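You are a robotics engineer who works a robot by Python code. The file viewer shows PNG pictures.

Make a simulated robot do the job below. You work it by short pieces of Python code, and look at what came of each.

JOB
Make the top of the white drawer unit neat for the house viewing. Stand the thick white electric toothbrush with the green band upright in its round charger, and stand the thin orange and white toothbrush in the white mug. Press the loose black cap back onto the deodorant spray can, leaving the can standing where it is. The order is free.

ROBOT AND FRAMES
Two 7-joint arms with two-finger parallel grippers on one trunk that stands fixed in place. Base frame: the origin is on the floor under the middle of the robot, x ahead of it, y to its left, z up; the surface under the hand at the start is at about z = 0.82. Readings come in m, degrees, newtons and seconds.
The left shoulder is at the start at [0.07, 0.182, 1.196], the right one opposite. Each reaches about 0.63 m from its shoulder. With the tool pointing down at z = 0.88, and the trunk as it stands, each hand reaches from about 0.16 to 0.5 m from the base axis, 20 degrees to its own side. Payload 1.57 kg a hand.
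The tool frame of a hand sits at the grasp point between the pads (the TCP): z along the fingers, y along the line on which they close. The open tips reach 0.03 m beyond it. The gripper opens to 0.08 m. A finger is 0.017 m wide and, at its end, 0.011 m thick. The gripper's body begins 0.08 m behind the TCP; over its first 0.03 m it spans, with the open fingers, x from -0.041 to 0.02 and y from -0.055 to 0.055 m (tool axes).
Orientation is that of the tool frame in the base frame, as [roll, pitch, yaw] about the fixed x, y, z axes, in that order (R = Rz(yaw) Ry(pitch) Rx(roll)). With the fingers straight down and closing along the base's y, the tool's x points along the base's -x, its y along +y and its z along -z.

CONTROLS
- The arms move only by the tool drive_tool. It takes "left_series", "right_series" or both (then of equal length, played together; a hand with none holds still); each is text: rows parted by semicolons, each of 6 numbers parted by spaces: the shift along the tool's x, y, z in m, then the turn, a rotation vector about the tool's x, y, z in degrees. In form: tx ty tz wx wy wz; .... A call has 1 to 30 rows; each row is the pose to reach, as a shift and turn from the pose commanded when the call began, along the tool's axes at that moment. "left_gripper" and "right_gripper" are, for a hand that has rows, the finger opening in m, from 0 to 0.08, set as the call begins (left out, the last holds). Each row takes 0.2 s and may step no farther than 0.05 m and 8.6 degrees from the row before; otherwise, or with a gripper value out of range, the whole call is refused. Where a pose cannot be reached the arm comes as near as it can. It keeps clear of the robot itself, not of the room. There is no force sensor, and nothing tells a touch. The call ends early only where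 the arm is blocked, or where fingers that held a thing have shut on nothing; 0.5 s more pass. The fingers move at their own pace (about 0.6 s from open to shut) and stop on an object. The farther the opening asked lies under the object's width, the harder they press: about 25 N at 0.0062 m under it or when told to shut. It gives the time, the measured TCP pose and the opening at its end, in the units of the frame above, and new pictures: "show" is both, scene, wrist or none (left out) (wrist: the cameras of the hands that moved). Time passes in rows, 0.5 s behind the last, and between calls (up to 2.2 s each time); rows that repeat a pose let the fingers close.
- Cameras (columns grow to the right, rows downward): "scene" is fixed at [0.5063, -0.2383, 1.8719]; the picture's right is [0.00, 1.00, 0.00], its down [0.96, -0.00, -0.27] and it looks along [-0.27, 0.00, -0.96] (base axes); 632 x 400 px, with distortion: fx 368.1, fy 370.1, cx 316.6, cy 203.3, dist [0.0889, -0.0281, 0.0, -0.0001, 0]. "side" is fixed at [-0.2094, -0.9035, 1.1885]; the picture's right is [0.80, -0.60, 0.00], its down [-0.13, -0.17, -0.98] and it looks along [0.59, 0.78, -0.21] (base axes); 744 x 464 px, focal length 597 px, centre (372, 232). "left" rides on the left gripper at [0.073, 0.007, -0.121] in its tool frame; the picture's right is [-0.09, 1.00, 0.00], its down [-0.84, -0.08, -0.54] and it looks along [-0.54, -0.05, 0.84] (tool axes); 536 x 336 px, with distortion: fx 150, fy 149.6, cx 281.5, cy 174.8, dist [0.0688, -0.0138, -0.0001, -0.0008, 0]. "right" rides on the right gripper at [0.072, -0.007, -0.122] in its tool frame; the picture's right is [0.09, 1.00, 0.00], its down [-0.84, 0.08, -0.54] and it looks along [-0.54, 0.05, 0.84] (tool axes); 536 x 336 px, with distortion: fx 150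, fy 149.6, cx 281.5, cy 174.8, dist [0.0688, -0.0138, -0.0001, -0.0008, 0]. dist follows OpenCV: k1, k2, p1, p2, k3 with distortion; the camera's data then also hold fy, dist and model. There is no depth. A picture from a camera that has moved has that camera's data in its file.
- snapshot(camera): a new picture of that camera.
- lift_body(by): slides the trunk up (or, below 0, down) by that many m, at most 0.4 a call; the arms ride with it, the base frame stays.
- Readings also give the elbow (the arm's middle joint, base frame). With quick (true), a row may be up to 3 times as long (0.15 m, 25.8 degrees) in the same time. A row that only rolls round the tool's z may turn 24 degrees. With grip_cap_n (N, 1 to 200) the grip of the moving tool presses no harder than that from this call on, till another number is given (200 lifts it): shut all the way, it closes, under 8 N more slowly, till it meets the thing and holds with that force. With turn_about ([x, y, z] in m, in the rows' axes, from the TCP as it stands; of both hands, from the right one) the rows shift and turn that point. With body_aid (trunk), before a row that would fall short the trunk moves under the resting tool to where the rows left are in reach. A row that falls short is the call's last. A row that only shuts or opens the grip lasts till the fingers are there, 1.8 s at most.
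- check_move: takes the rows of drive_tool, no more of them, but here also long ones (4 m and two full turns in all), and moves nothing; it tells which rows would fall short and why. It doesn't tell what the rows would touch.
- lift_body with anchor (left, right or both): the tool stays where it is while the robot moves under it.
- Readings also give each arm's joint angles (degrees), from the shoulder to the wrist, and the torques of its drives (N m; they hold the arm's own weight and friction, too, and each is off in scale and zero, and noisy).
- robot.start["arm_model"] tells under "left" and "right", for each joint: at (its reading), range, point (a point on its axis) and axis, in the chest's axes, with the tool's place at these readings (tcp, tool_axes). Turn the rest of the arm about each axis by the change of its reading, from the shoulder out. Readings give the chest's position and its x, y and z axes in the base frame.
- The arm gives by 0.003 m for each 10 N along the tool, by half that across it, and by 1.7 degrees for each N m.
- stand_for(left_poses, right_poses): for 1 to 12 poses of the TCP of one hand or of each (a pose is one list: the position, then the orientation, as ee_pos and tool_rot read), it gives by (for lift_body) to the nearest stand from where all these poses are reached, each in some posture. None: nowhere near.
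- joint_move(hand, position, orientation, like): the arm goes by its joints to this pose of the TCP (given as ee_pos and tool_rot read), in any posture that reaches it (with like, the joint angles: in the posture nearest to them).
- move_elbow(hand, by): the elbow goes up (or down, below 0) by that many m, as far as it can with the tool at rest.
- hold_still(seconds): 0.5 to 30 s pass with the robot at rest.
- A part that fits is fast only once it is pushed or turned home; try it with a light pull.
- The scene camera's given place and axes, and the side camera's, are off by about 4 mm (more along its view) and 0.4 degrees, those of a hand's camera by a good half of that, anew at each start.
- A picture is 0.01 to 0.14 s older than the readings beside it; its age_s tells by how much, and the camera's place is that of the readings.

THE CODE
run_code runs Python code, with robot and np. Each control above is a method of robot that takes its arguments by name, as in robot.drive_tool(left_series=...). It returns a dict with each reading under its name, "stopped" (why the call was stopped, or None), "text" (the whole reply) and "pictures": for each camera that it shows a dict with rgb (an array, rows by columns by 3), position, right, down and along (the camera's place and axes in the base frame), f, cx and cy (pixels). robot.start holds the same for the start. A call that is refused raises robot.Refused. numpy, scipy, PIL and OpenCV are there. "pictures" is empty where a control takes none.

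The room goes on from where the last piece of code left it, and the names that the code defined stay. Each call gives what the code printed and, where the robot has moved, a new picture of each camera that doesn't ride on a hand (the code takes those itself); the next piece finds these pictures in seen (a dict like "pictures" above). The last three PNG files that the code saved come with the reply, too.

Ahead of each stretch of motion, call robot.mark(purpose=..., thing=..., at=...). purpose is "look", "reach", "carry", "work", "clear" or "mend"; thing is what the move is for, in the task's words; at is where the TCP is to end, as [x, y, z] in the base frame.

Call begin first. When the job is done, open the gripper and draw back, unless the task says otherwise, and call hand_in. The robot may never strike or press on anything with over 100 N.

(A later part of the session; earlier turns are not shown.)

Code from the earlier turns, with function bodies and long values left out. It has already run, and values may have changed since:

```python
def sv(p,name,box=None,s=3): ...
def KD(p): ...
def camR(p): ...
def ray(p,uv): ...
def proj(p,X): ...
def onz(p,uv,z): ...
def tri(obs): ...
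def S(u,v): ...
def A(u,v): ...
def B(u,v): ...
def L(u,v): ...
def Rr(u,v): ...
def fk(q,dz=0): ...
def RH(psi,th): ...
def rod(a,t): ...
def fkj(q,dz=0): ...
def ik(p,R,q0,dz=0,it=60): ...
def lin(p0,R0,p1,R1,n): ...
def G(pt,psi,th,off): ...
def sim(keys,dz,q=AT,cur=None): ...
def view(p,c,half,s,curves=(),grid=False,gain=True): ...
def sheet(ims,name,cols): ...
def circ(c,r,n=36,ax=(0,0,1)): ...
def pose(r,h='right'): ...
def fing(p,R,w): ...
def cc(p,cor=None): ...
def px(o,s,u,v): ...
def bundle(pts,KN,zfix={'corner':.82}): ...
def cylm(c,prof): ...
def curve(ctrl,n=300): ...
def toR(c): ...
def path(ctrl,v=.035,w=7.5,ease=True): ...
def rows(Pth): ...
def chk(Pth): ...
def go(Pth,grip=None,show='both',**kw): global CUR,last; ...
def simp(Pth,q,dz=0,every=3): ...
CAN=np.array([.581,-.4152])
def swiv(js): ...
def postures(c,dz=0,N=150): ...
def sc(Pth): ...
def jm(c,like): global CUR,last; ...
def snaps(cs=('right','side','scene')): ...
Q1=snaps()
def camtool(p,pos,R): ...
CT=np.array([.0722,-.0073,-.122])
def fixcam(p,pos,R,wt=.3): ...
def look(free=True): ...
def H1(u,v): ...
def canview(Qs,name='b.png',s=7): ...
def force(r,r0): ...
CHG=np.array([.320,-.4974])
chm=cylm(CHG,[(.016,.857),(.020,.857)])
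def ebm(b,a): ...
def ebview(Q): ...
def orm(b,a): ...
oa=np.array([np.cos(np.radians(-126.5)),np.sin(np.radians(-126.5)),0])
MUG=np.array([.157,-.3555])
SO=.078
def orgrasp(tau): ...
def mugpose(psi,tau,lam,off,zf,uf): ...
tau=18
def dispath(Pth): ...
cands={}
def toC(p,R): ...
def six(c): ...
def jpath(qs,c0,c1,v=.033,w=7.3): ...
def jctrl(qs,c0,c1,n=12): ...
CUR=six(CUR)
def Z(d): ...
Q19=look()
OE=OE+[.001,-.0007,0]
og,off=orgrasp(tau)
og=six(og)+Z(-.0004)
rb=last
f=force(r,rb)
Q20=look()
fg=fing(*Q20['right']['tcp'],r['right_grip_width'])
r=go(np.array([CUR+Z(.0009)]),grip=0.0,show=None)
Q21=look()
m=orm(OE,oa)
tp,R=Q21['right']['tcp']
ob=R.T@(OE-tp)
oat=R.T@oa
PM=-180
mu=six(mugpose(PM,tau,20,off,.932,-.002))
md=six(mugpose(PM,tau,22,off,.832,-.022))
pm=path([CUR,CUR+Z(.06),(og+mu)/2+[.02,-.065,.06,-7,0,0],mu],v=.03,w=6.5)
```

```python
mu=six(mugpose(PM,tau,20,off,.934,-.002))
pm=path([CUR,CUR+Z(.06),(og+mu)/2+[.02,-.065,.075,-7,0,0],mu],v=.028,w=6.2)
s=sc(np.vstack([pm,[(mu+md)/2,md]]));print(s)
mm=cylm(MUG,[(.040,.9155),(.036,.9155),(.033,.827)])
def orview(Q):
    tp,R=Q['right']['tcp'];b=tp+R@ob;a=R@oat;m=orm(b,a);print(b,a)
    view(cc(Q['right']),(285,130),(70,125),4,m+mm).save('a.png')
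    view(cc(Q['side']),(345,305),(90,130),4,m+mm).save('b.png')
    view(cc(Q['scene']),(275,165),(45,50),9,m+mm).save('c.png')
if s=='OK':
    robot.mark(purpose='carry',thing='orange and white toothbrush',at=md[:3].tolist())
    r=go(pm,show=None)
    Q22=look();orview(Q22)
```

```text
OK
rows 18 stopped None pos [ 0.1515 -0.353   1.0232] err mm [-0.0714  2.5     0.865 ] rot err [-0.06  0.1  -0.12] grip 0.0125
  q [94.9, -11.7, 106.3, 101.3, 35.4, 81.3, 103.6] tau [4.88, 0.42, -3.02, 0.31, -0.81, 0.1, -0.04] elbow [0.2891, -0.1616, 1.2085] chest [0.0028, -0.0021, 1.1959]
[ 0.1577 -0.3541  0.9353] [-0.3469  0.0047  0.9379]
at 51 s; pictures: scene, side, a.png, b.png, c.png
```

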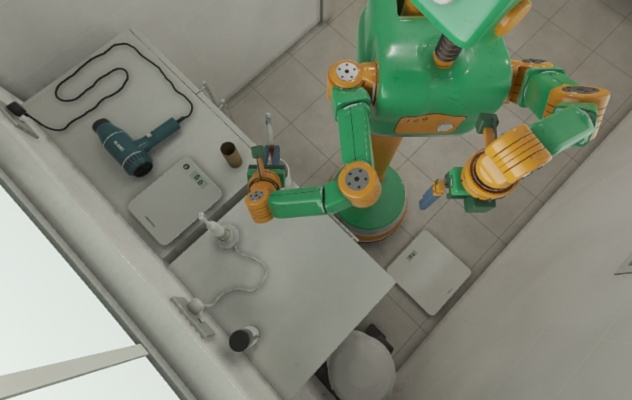

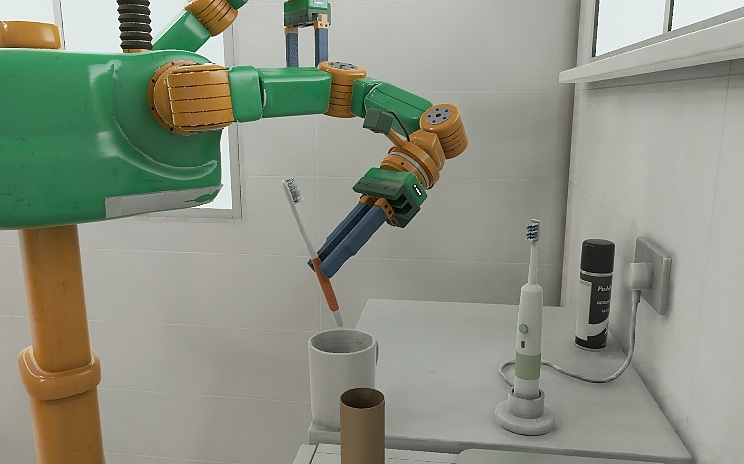

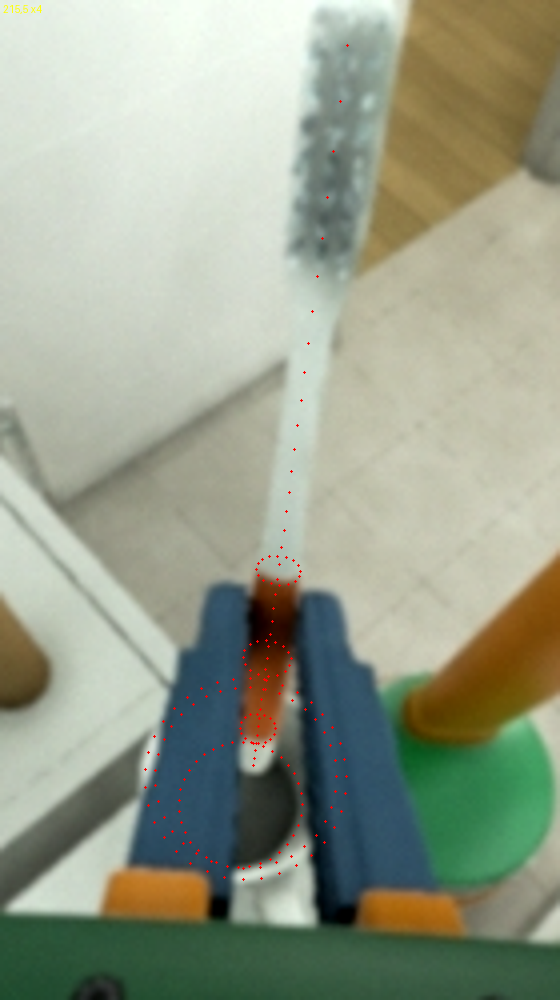

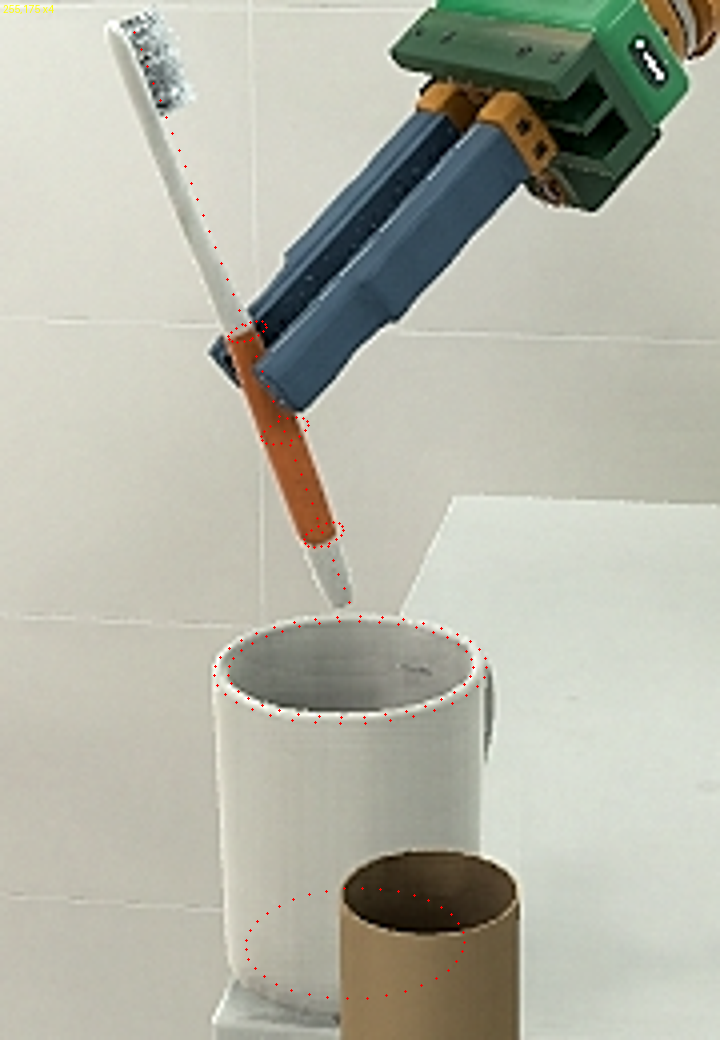

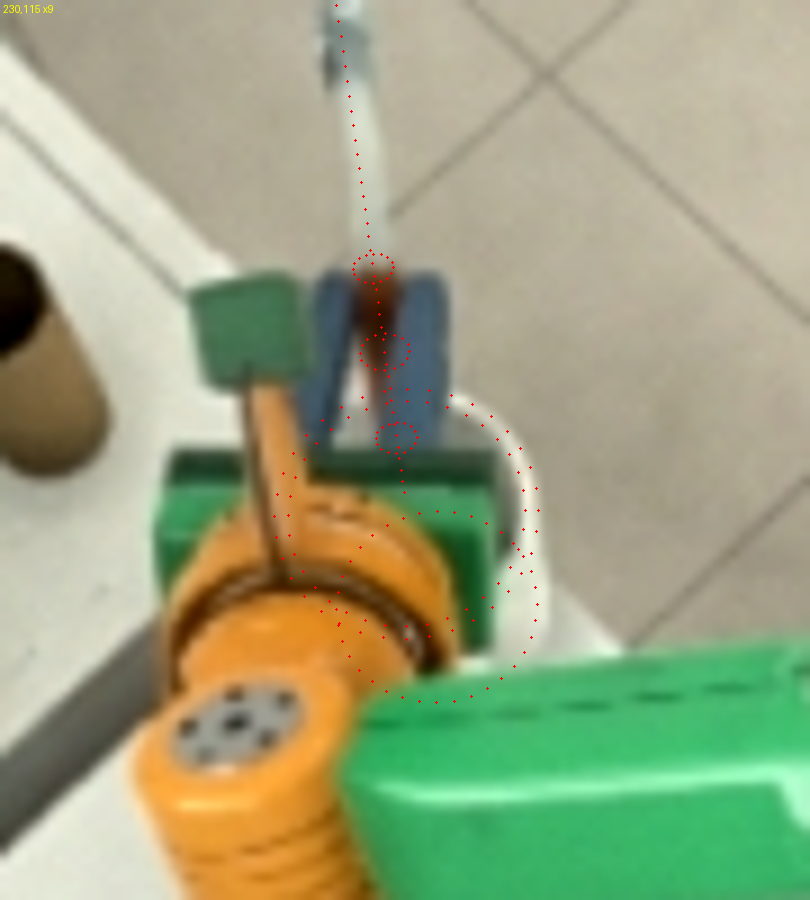

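```python
CUR=CUR+[0,.002,.0008,0,0,0]
def fpts(w):
    o=[]
    for z in np.arange(-.06,.0301,.002):
        th=.011 if z>.004 else .016;hx=.0085 if z>.004 else .0098
        for sy in(-1,1):
            for x in(-hx,0,hx):
                for y in (w/2,w/2+th):o.append([x,sy*y,z])
    return np.array(o)
def dmug(X):
    rr=np.linalg.norm(X[:,:2]-MUG,axis=1);return np.hypot(np.maximum(abs(rr-.038)-.002,0),np.maximum(X[:,2]-.916,0)).min()
ob2=ob+[-.001,0,.0015]
for lam in [22,25,28,30]:
    c=six(mugpose(PM,tau,lam,off,.832,-.027));R=toR(c);b=c[:3]+R@ob2;a=R@oat
    print(lam,'foot',b.round(4),'finger clr',round(dmug(fpts(.021)@R.T+c[:3]),4),'shaft-rim',round(dmug(b+np.outer(np.arange(.06,.18,.002),a))-.005,4),sc(path([CUR,c])))
```

```text
22 foot [ 0.1826 -0.3555  0.831 ] finger clr 0.0 shaft-rim 0.0195 OK
25 foot [ 0.1826 -0.3555  0.8309] finger clr 0.001 shaft-rim 0.0142 OK
28 foot [ 0.1827 -0.3555  0.8308] finger clr 0.0031 shaft-rim 0.0088 OK
30 foot [ 0.1827 -0.3555  0.8308] finger clr 0.0046 shaft-rim 0.0052 OK
at 51 s; pictures: scene, side
```

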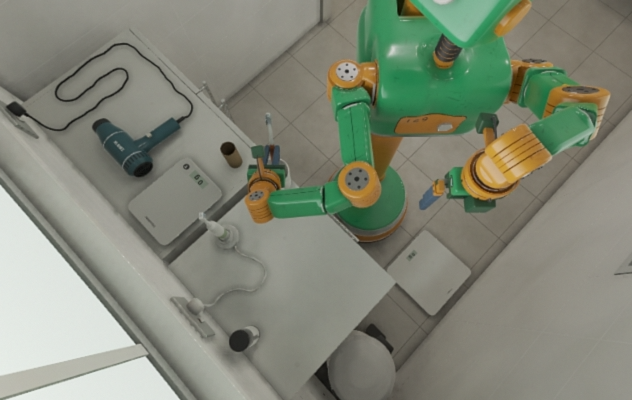

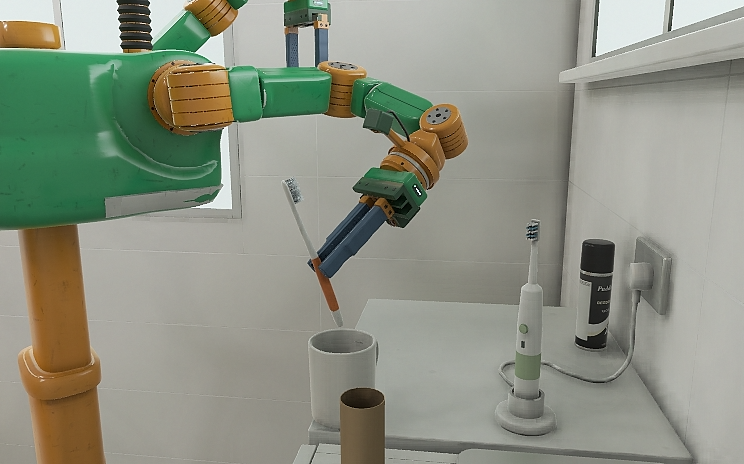

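```python
md=six(mugpose(PM,tau,30,off,.833,-.0265));pd=path([CUR,md],v=.02);rb=last
cl=[(round(dmug(fpts(.013)@toR(c).T+c[:3]),4),round(dmug(c[:3]+toR(c)@ob2+np.outer(np.arange(0,.18,.002),toR(c)@oat))-.004,4)) for c in pd];print(np.array(cl).T)
if np.min(cl)>.003:
    robot.mark(purpose='carry',thing='orange and white toothbrush',at=md[:3].tolist())
    r=go(pd,show=None);print(force(r,rb))
    Q23=look();orview(Q23)
```

```text
[[0.074  0.0579 0.0383 0.0205 0.0095 0.0067 0.0075]
 [0.0304 0.0256 0.021  0.0163 0.0117 0.0084 0.0062]]
rows 7 stopped None pos [ 0.1609 -0.3555  0.9187] err mm [ 0.0549  0.     -0.003 ] rot err [ 0.15 -0.2  -0.23] grip 0.0125
  q [86.3, -6.6, 117.7, 97.8, 52.4, 67.6, 106.3] tau [4.99, -0.21, -2.76, 0.45, -0.51, 0.12, 0.01] elbow [0.2889, -0.1779, 1.172] chest [0.0029, -0.0021, 1.1958]
[ 0.8  1.3 -0.1]
[ 0.1827 -0.3555  0.8334] [-0.509   0.0028  0.8607]
at 53 s; pictures: scene, side, a.png, b.png, c.png
```

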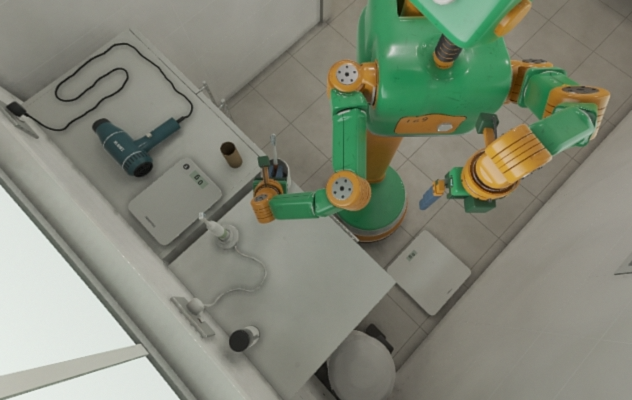

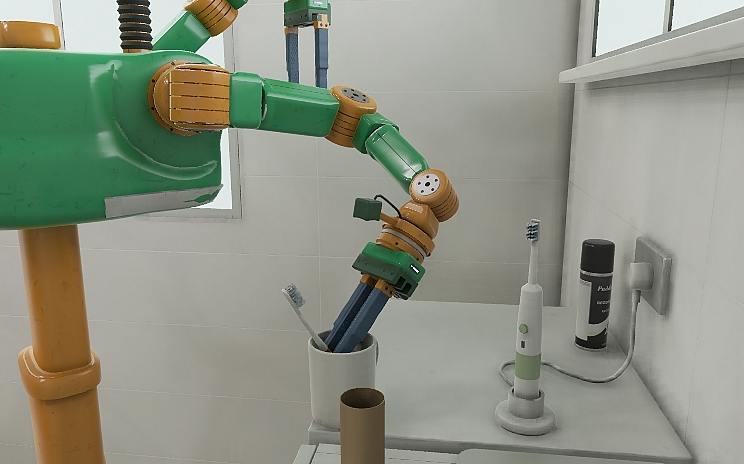

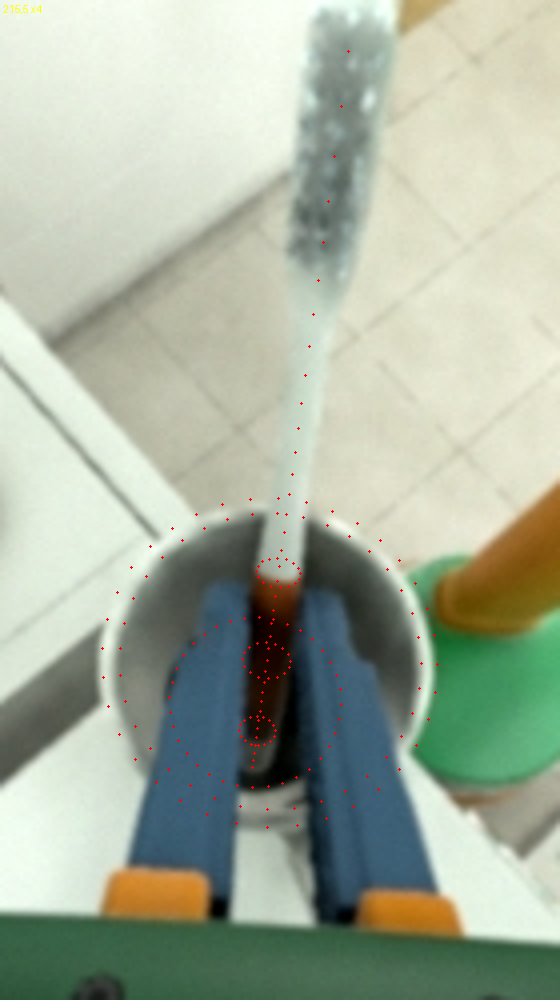

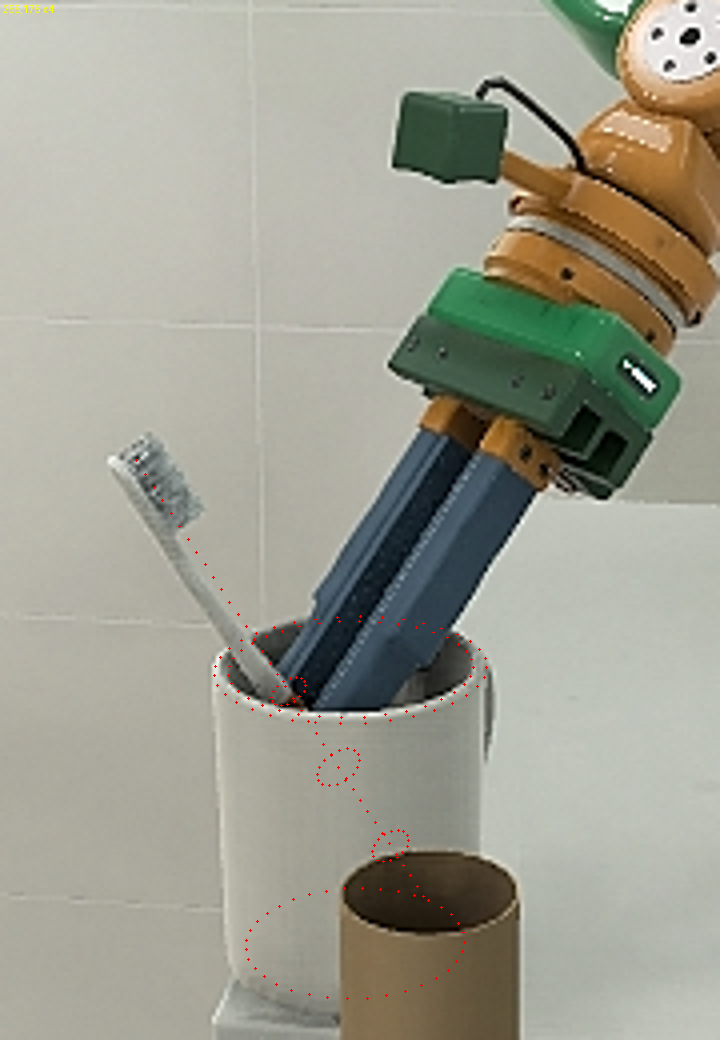

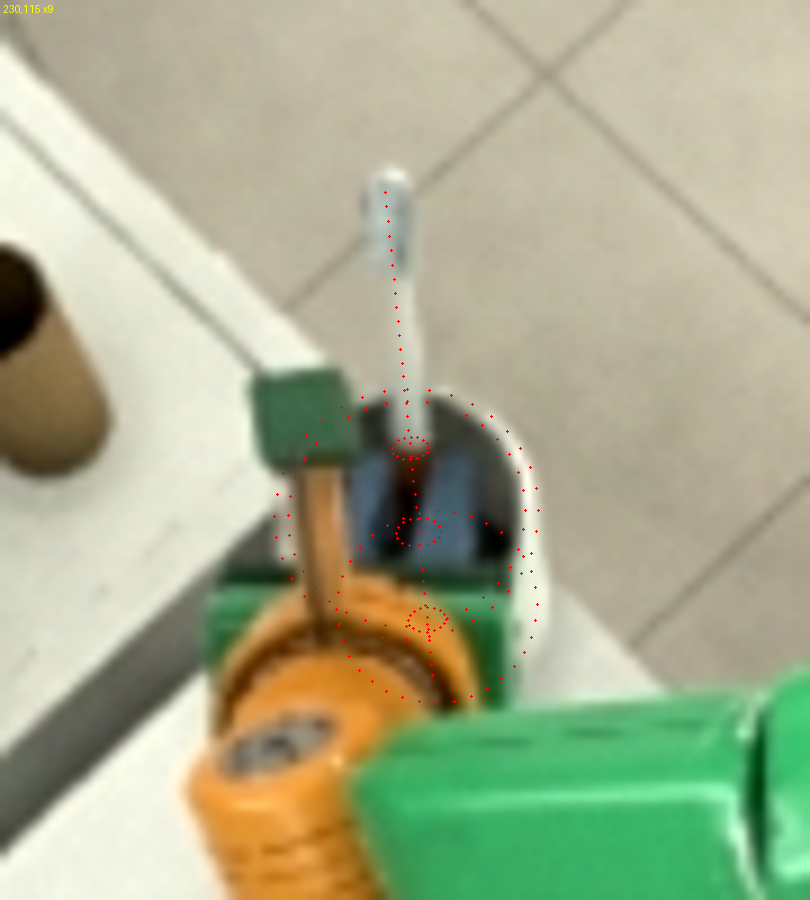

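```python
t1=CUR+[.025,0,.055,0,0,0];t2=np.array([.24,-.35,1.07,-180,30,0])
p1=path([CUR,t1],v=.025);p2=path([t1,t2],v=.035)
s=sc(np.vstack([p1,p2]));print(s,min(dmug(fpts(.021)@toR(c).T+c[:3]) for c in curve([CUR,t1],30)),min(dmug(fpts(.08)@toR(c).T+c[:3]) for c in curve([t1,t2],30)))
if s=='OK':
    robot.mark(purpose='clear',thing='orange and white toothbrush',at=t2[:3].tolist())
    r=go(np.array([CUR]),grip=.021,show=None)
    if r['right_grip_width']>.018:
        r=go(p1,show=None)
        if not r['stopped']: r=go(p2,grip=.08,show=None)
    Q24=look()
    view(cc(Q24['right']),(268,168),(268,168),3,mm+chm,gain=False).save('a.png')
    view(cc(Q24['side']),(470,335),(200,125),4,mm+chm+cylm(CAN,[(.0232,.82)])+[np.array([[*CHG,z] for z in np.arange(.86,1.07,.01)])]).save('b.png')
    sheet([view(cc(p),(280,260),(120,135),3) for p in (Q1['scene'],Q24['scene'])],'c.png',2)
```

```text
OK 0.004846292845404039 0.029848099098498327
rows 1 stopped None pos [ 0.161  -0.3555  0.9184] err mm [ 0.1549  0.     -0.303 ] rot err [ 0.22 -0.   -0.3 ] grip 0.0206
  q [86.2, -6.5, 117.7, 97.5, 52.3, 67.7, 106.4] tau [4.92, 0.1, -2.57, 0.64, -0.53, 0.15, -0.01] elbow [0.2873, -0.1753, 1.169] chest [0.0029, -0.002, 1.1958]
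rows 5 stopped None pos [ 0.1853 -0.3547  0.9722] err mm [-0.5451  0.8    -1.503 ] rot err [ 0.15 -0.2  -0.23] grip 0.0206
  q [93.5, -9.1, 110.8, 96.5, 45.9, 77.2, 106.4] tau [5.58, 0.38, -2.9, 0.19, -0.63, 0.24, -0.04] elbow [0.2898, -0.1675, 1.2006] chest [0.003, -0.002, 1.1958]
rows 5 stopped None pos [ 0.2397 -0.3507  1.07  ] err mm [-0.3 -0.7  0. ] rot err [-0.17 -0.1   0.1 ] grip 0.08
  q [111.4, -12.2, 102.0, 92.4, 40.2, 89.6, 105.4] tau [5.05, -0.38, -2.57, -0.72, -0.44, 0.09, 0.0] elbow [0.275, -0.1601, 1.2704] chest [0.0029, -0.001, 1.1964]
at 57 s; pictures: scene, side, a.png, b.png, c.png
```

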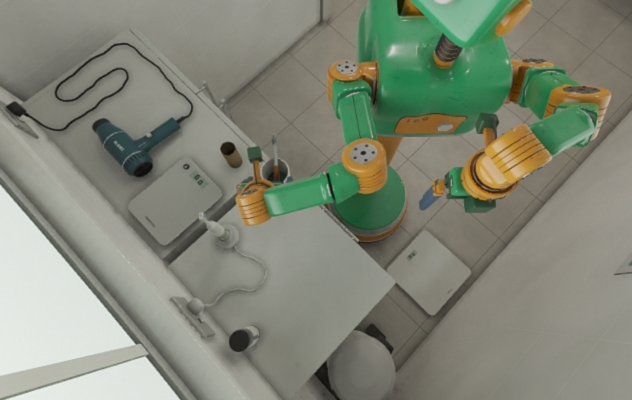

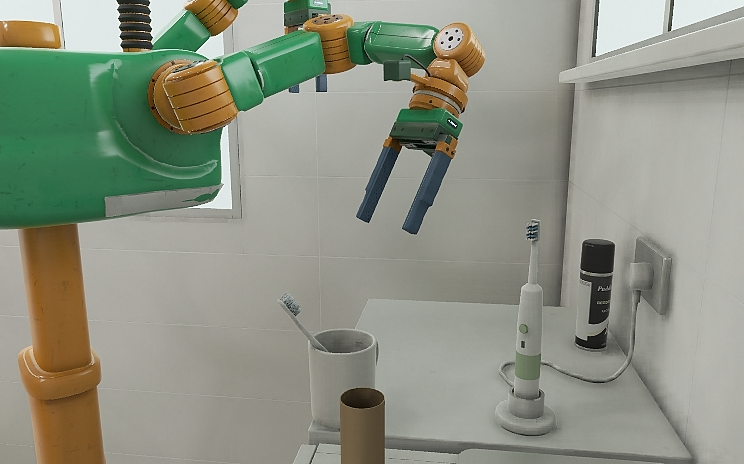

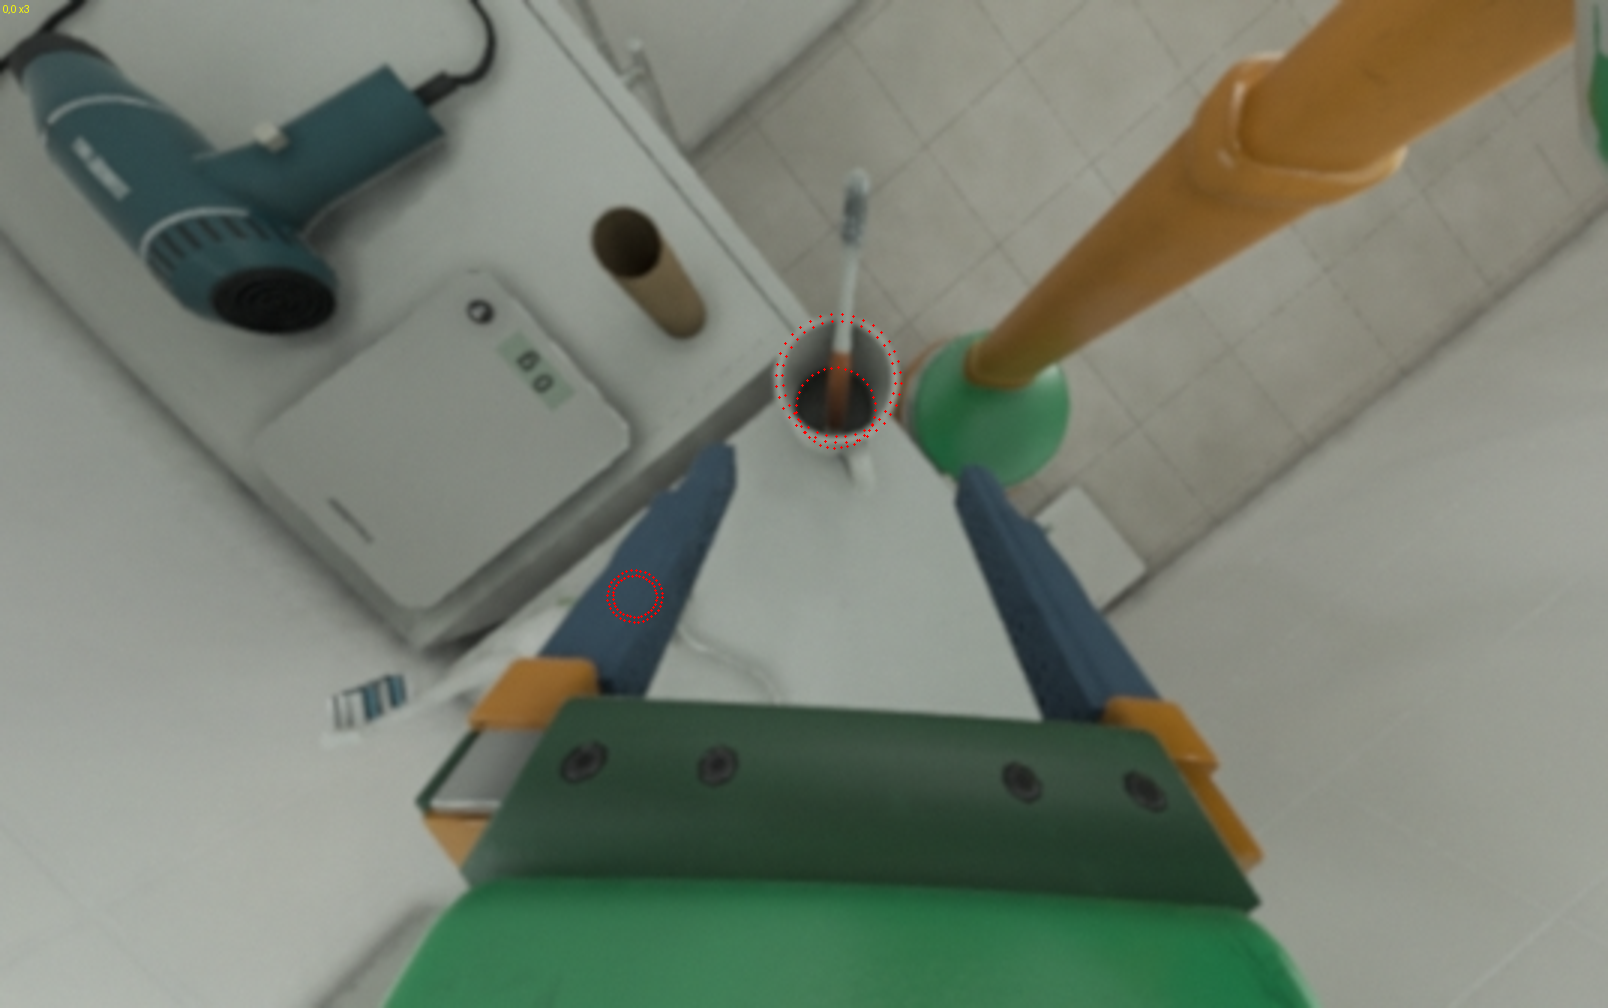

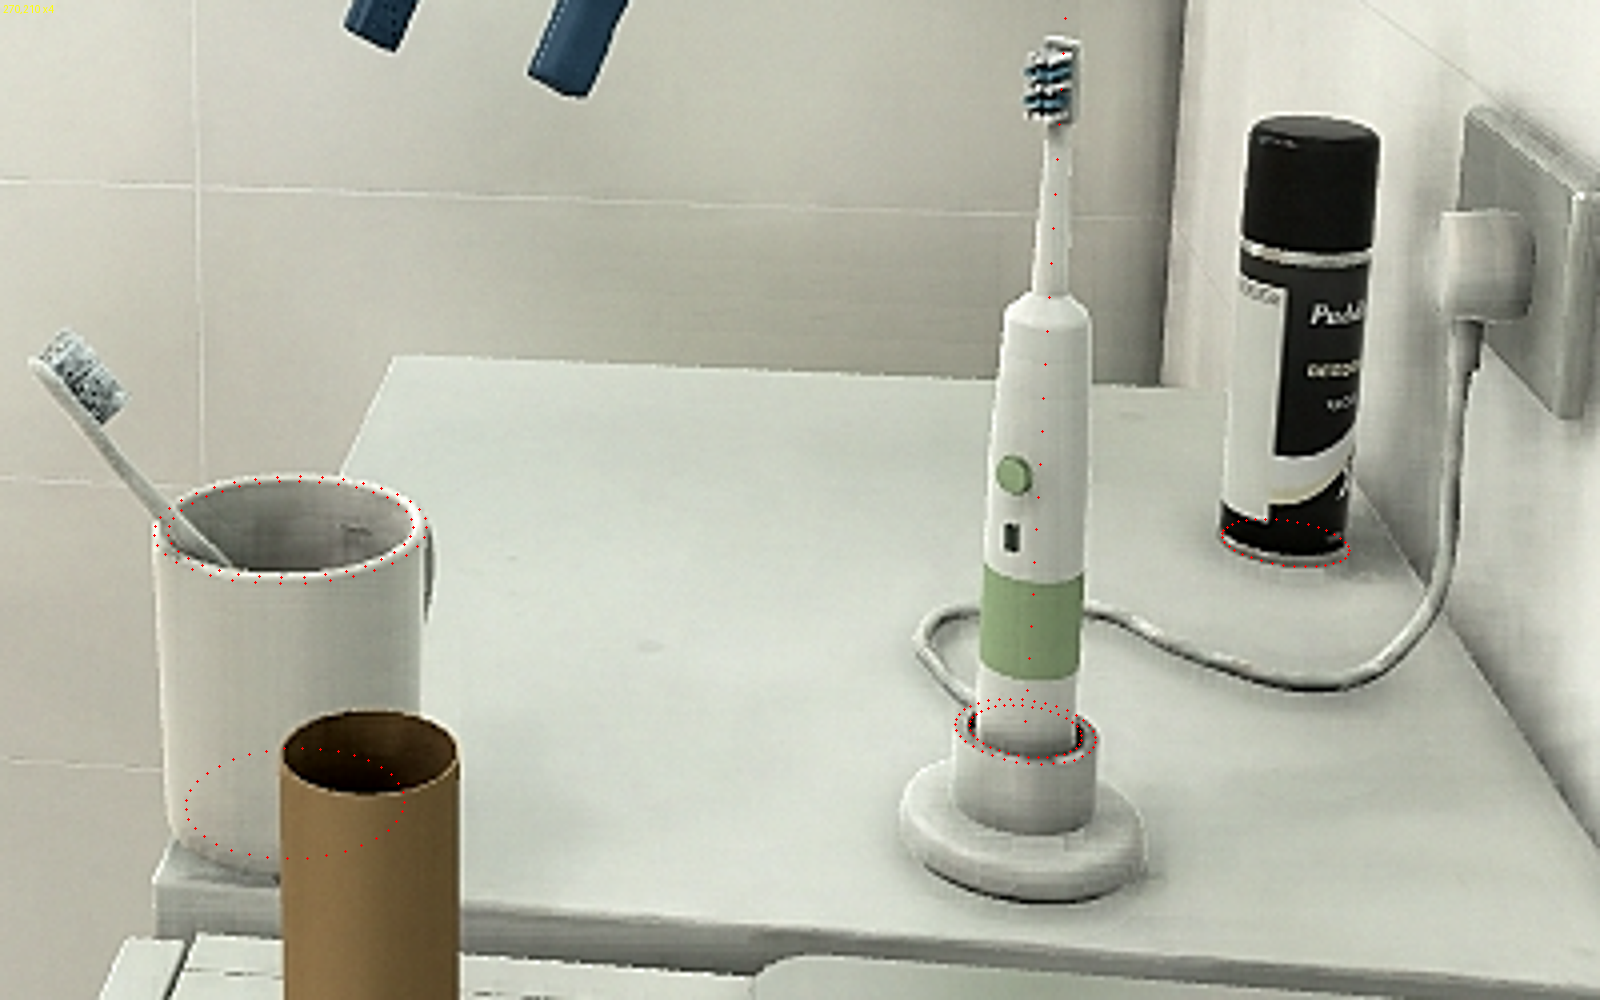

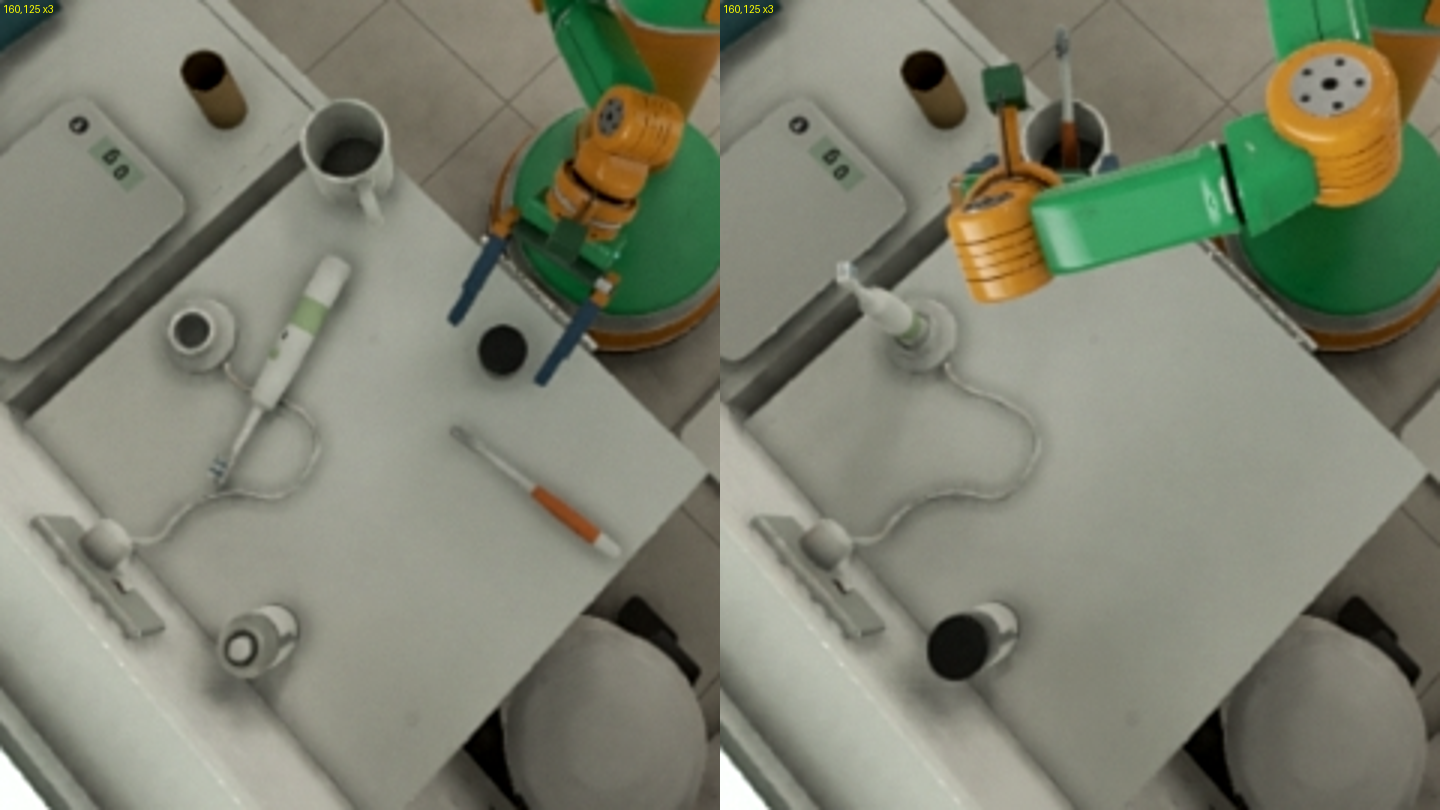

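Request:
hand_in()

```text
Handed in.
```

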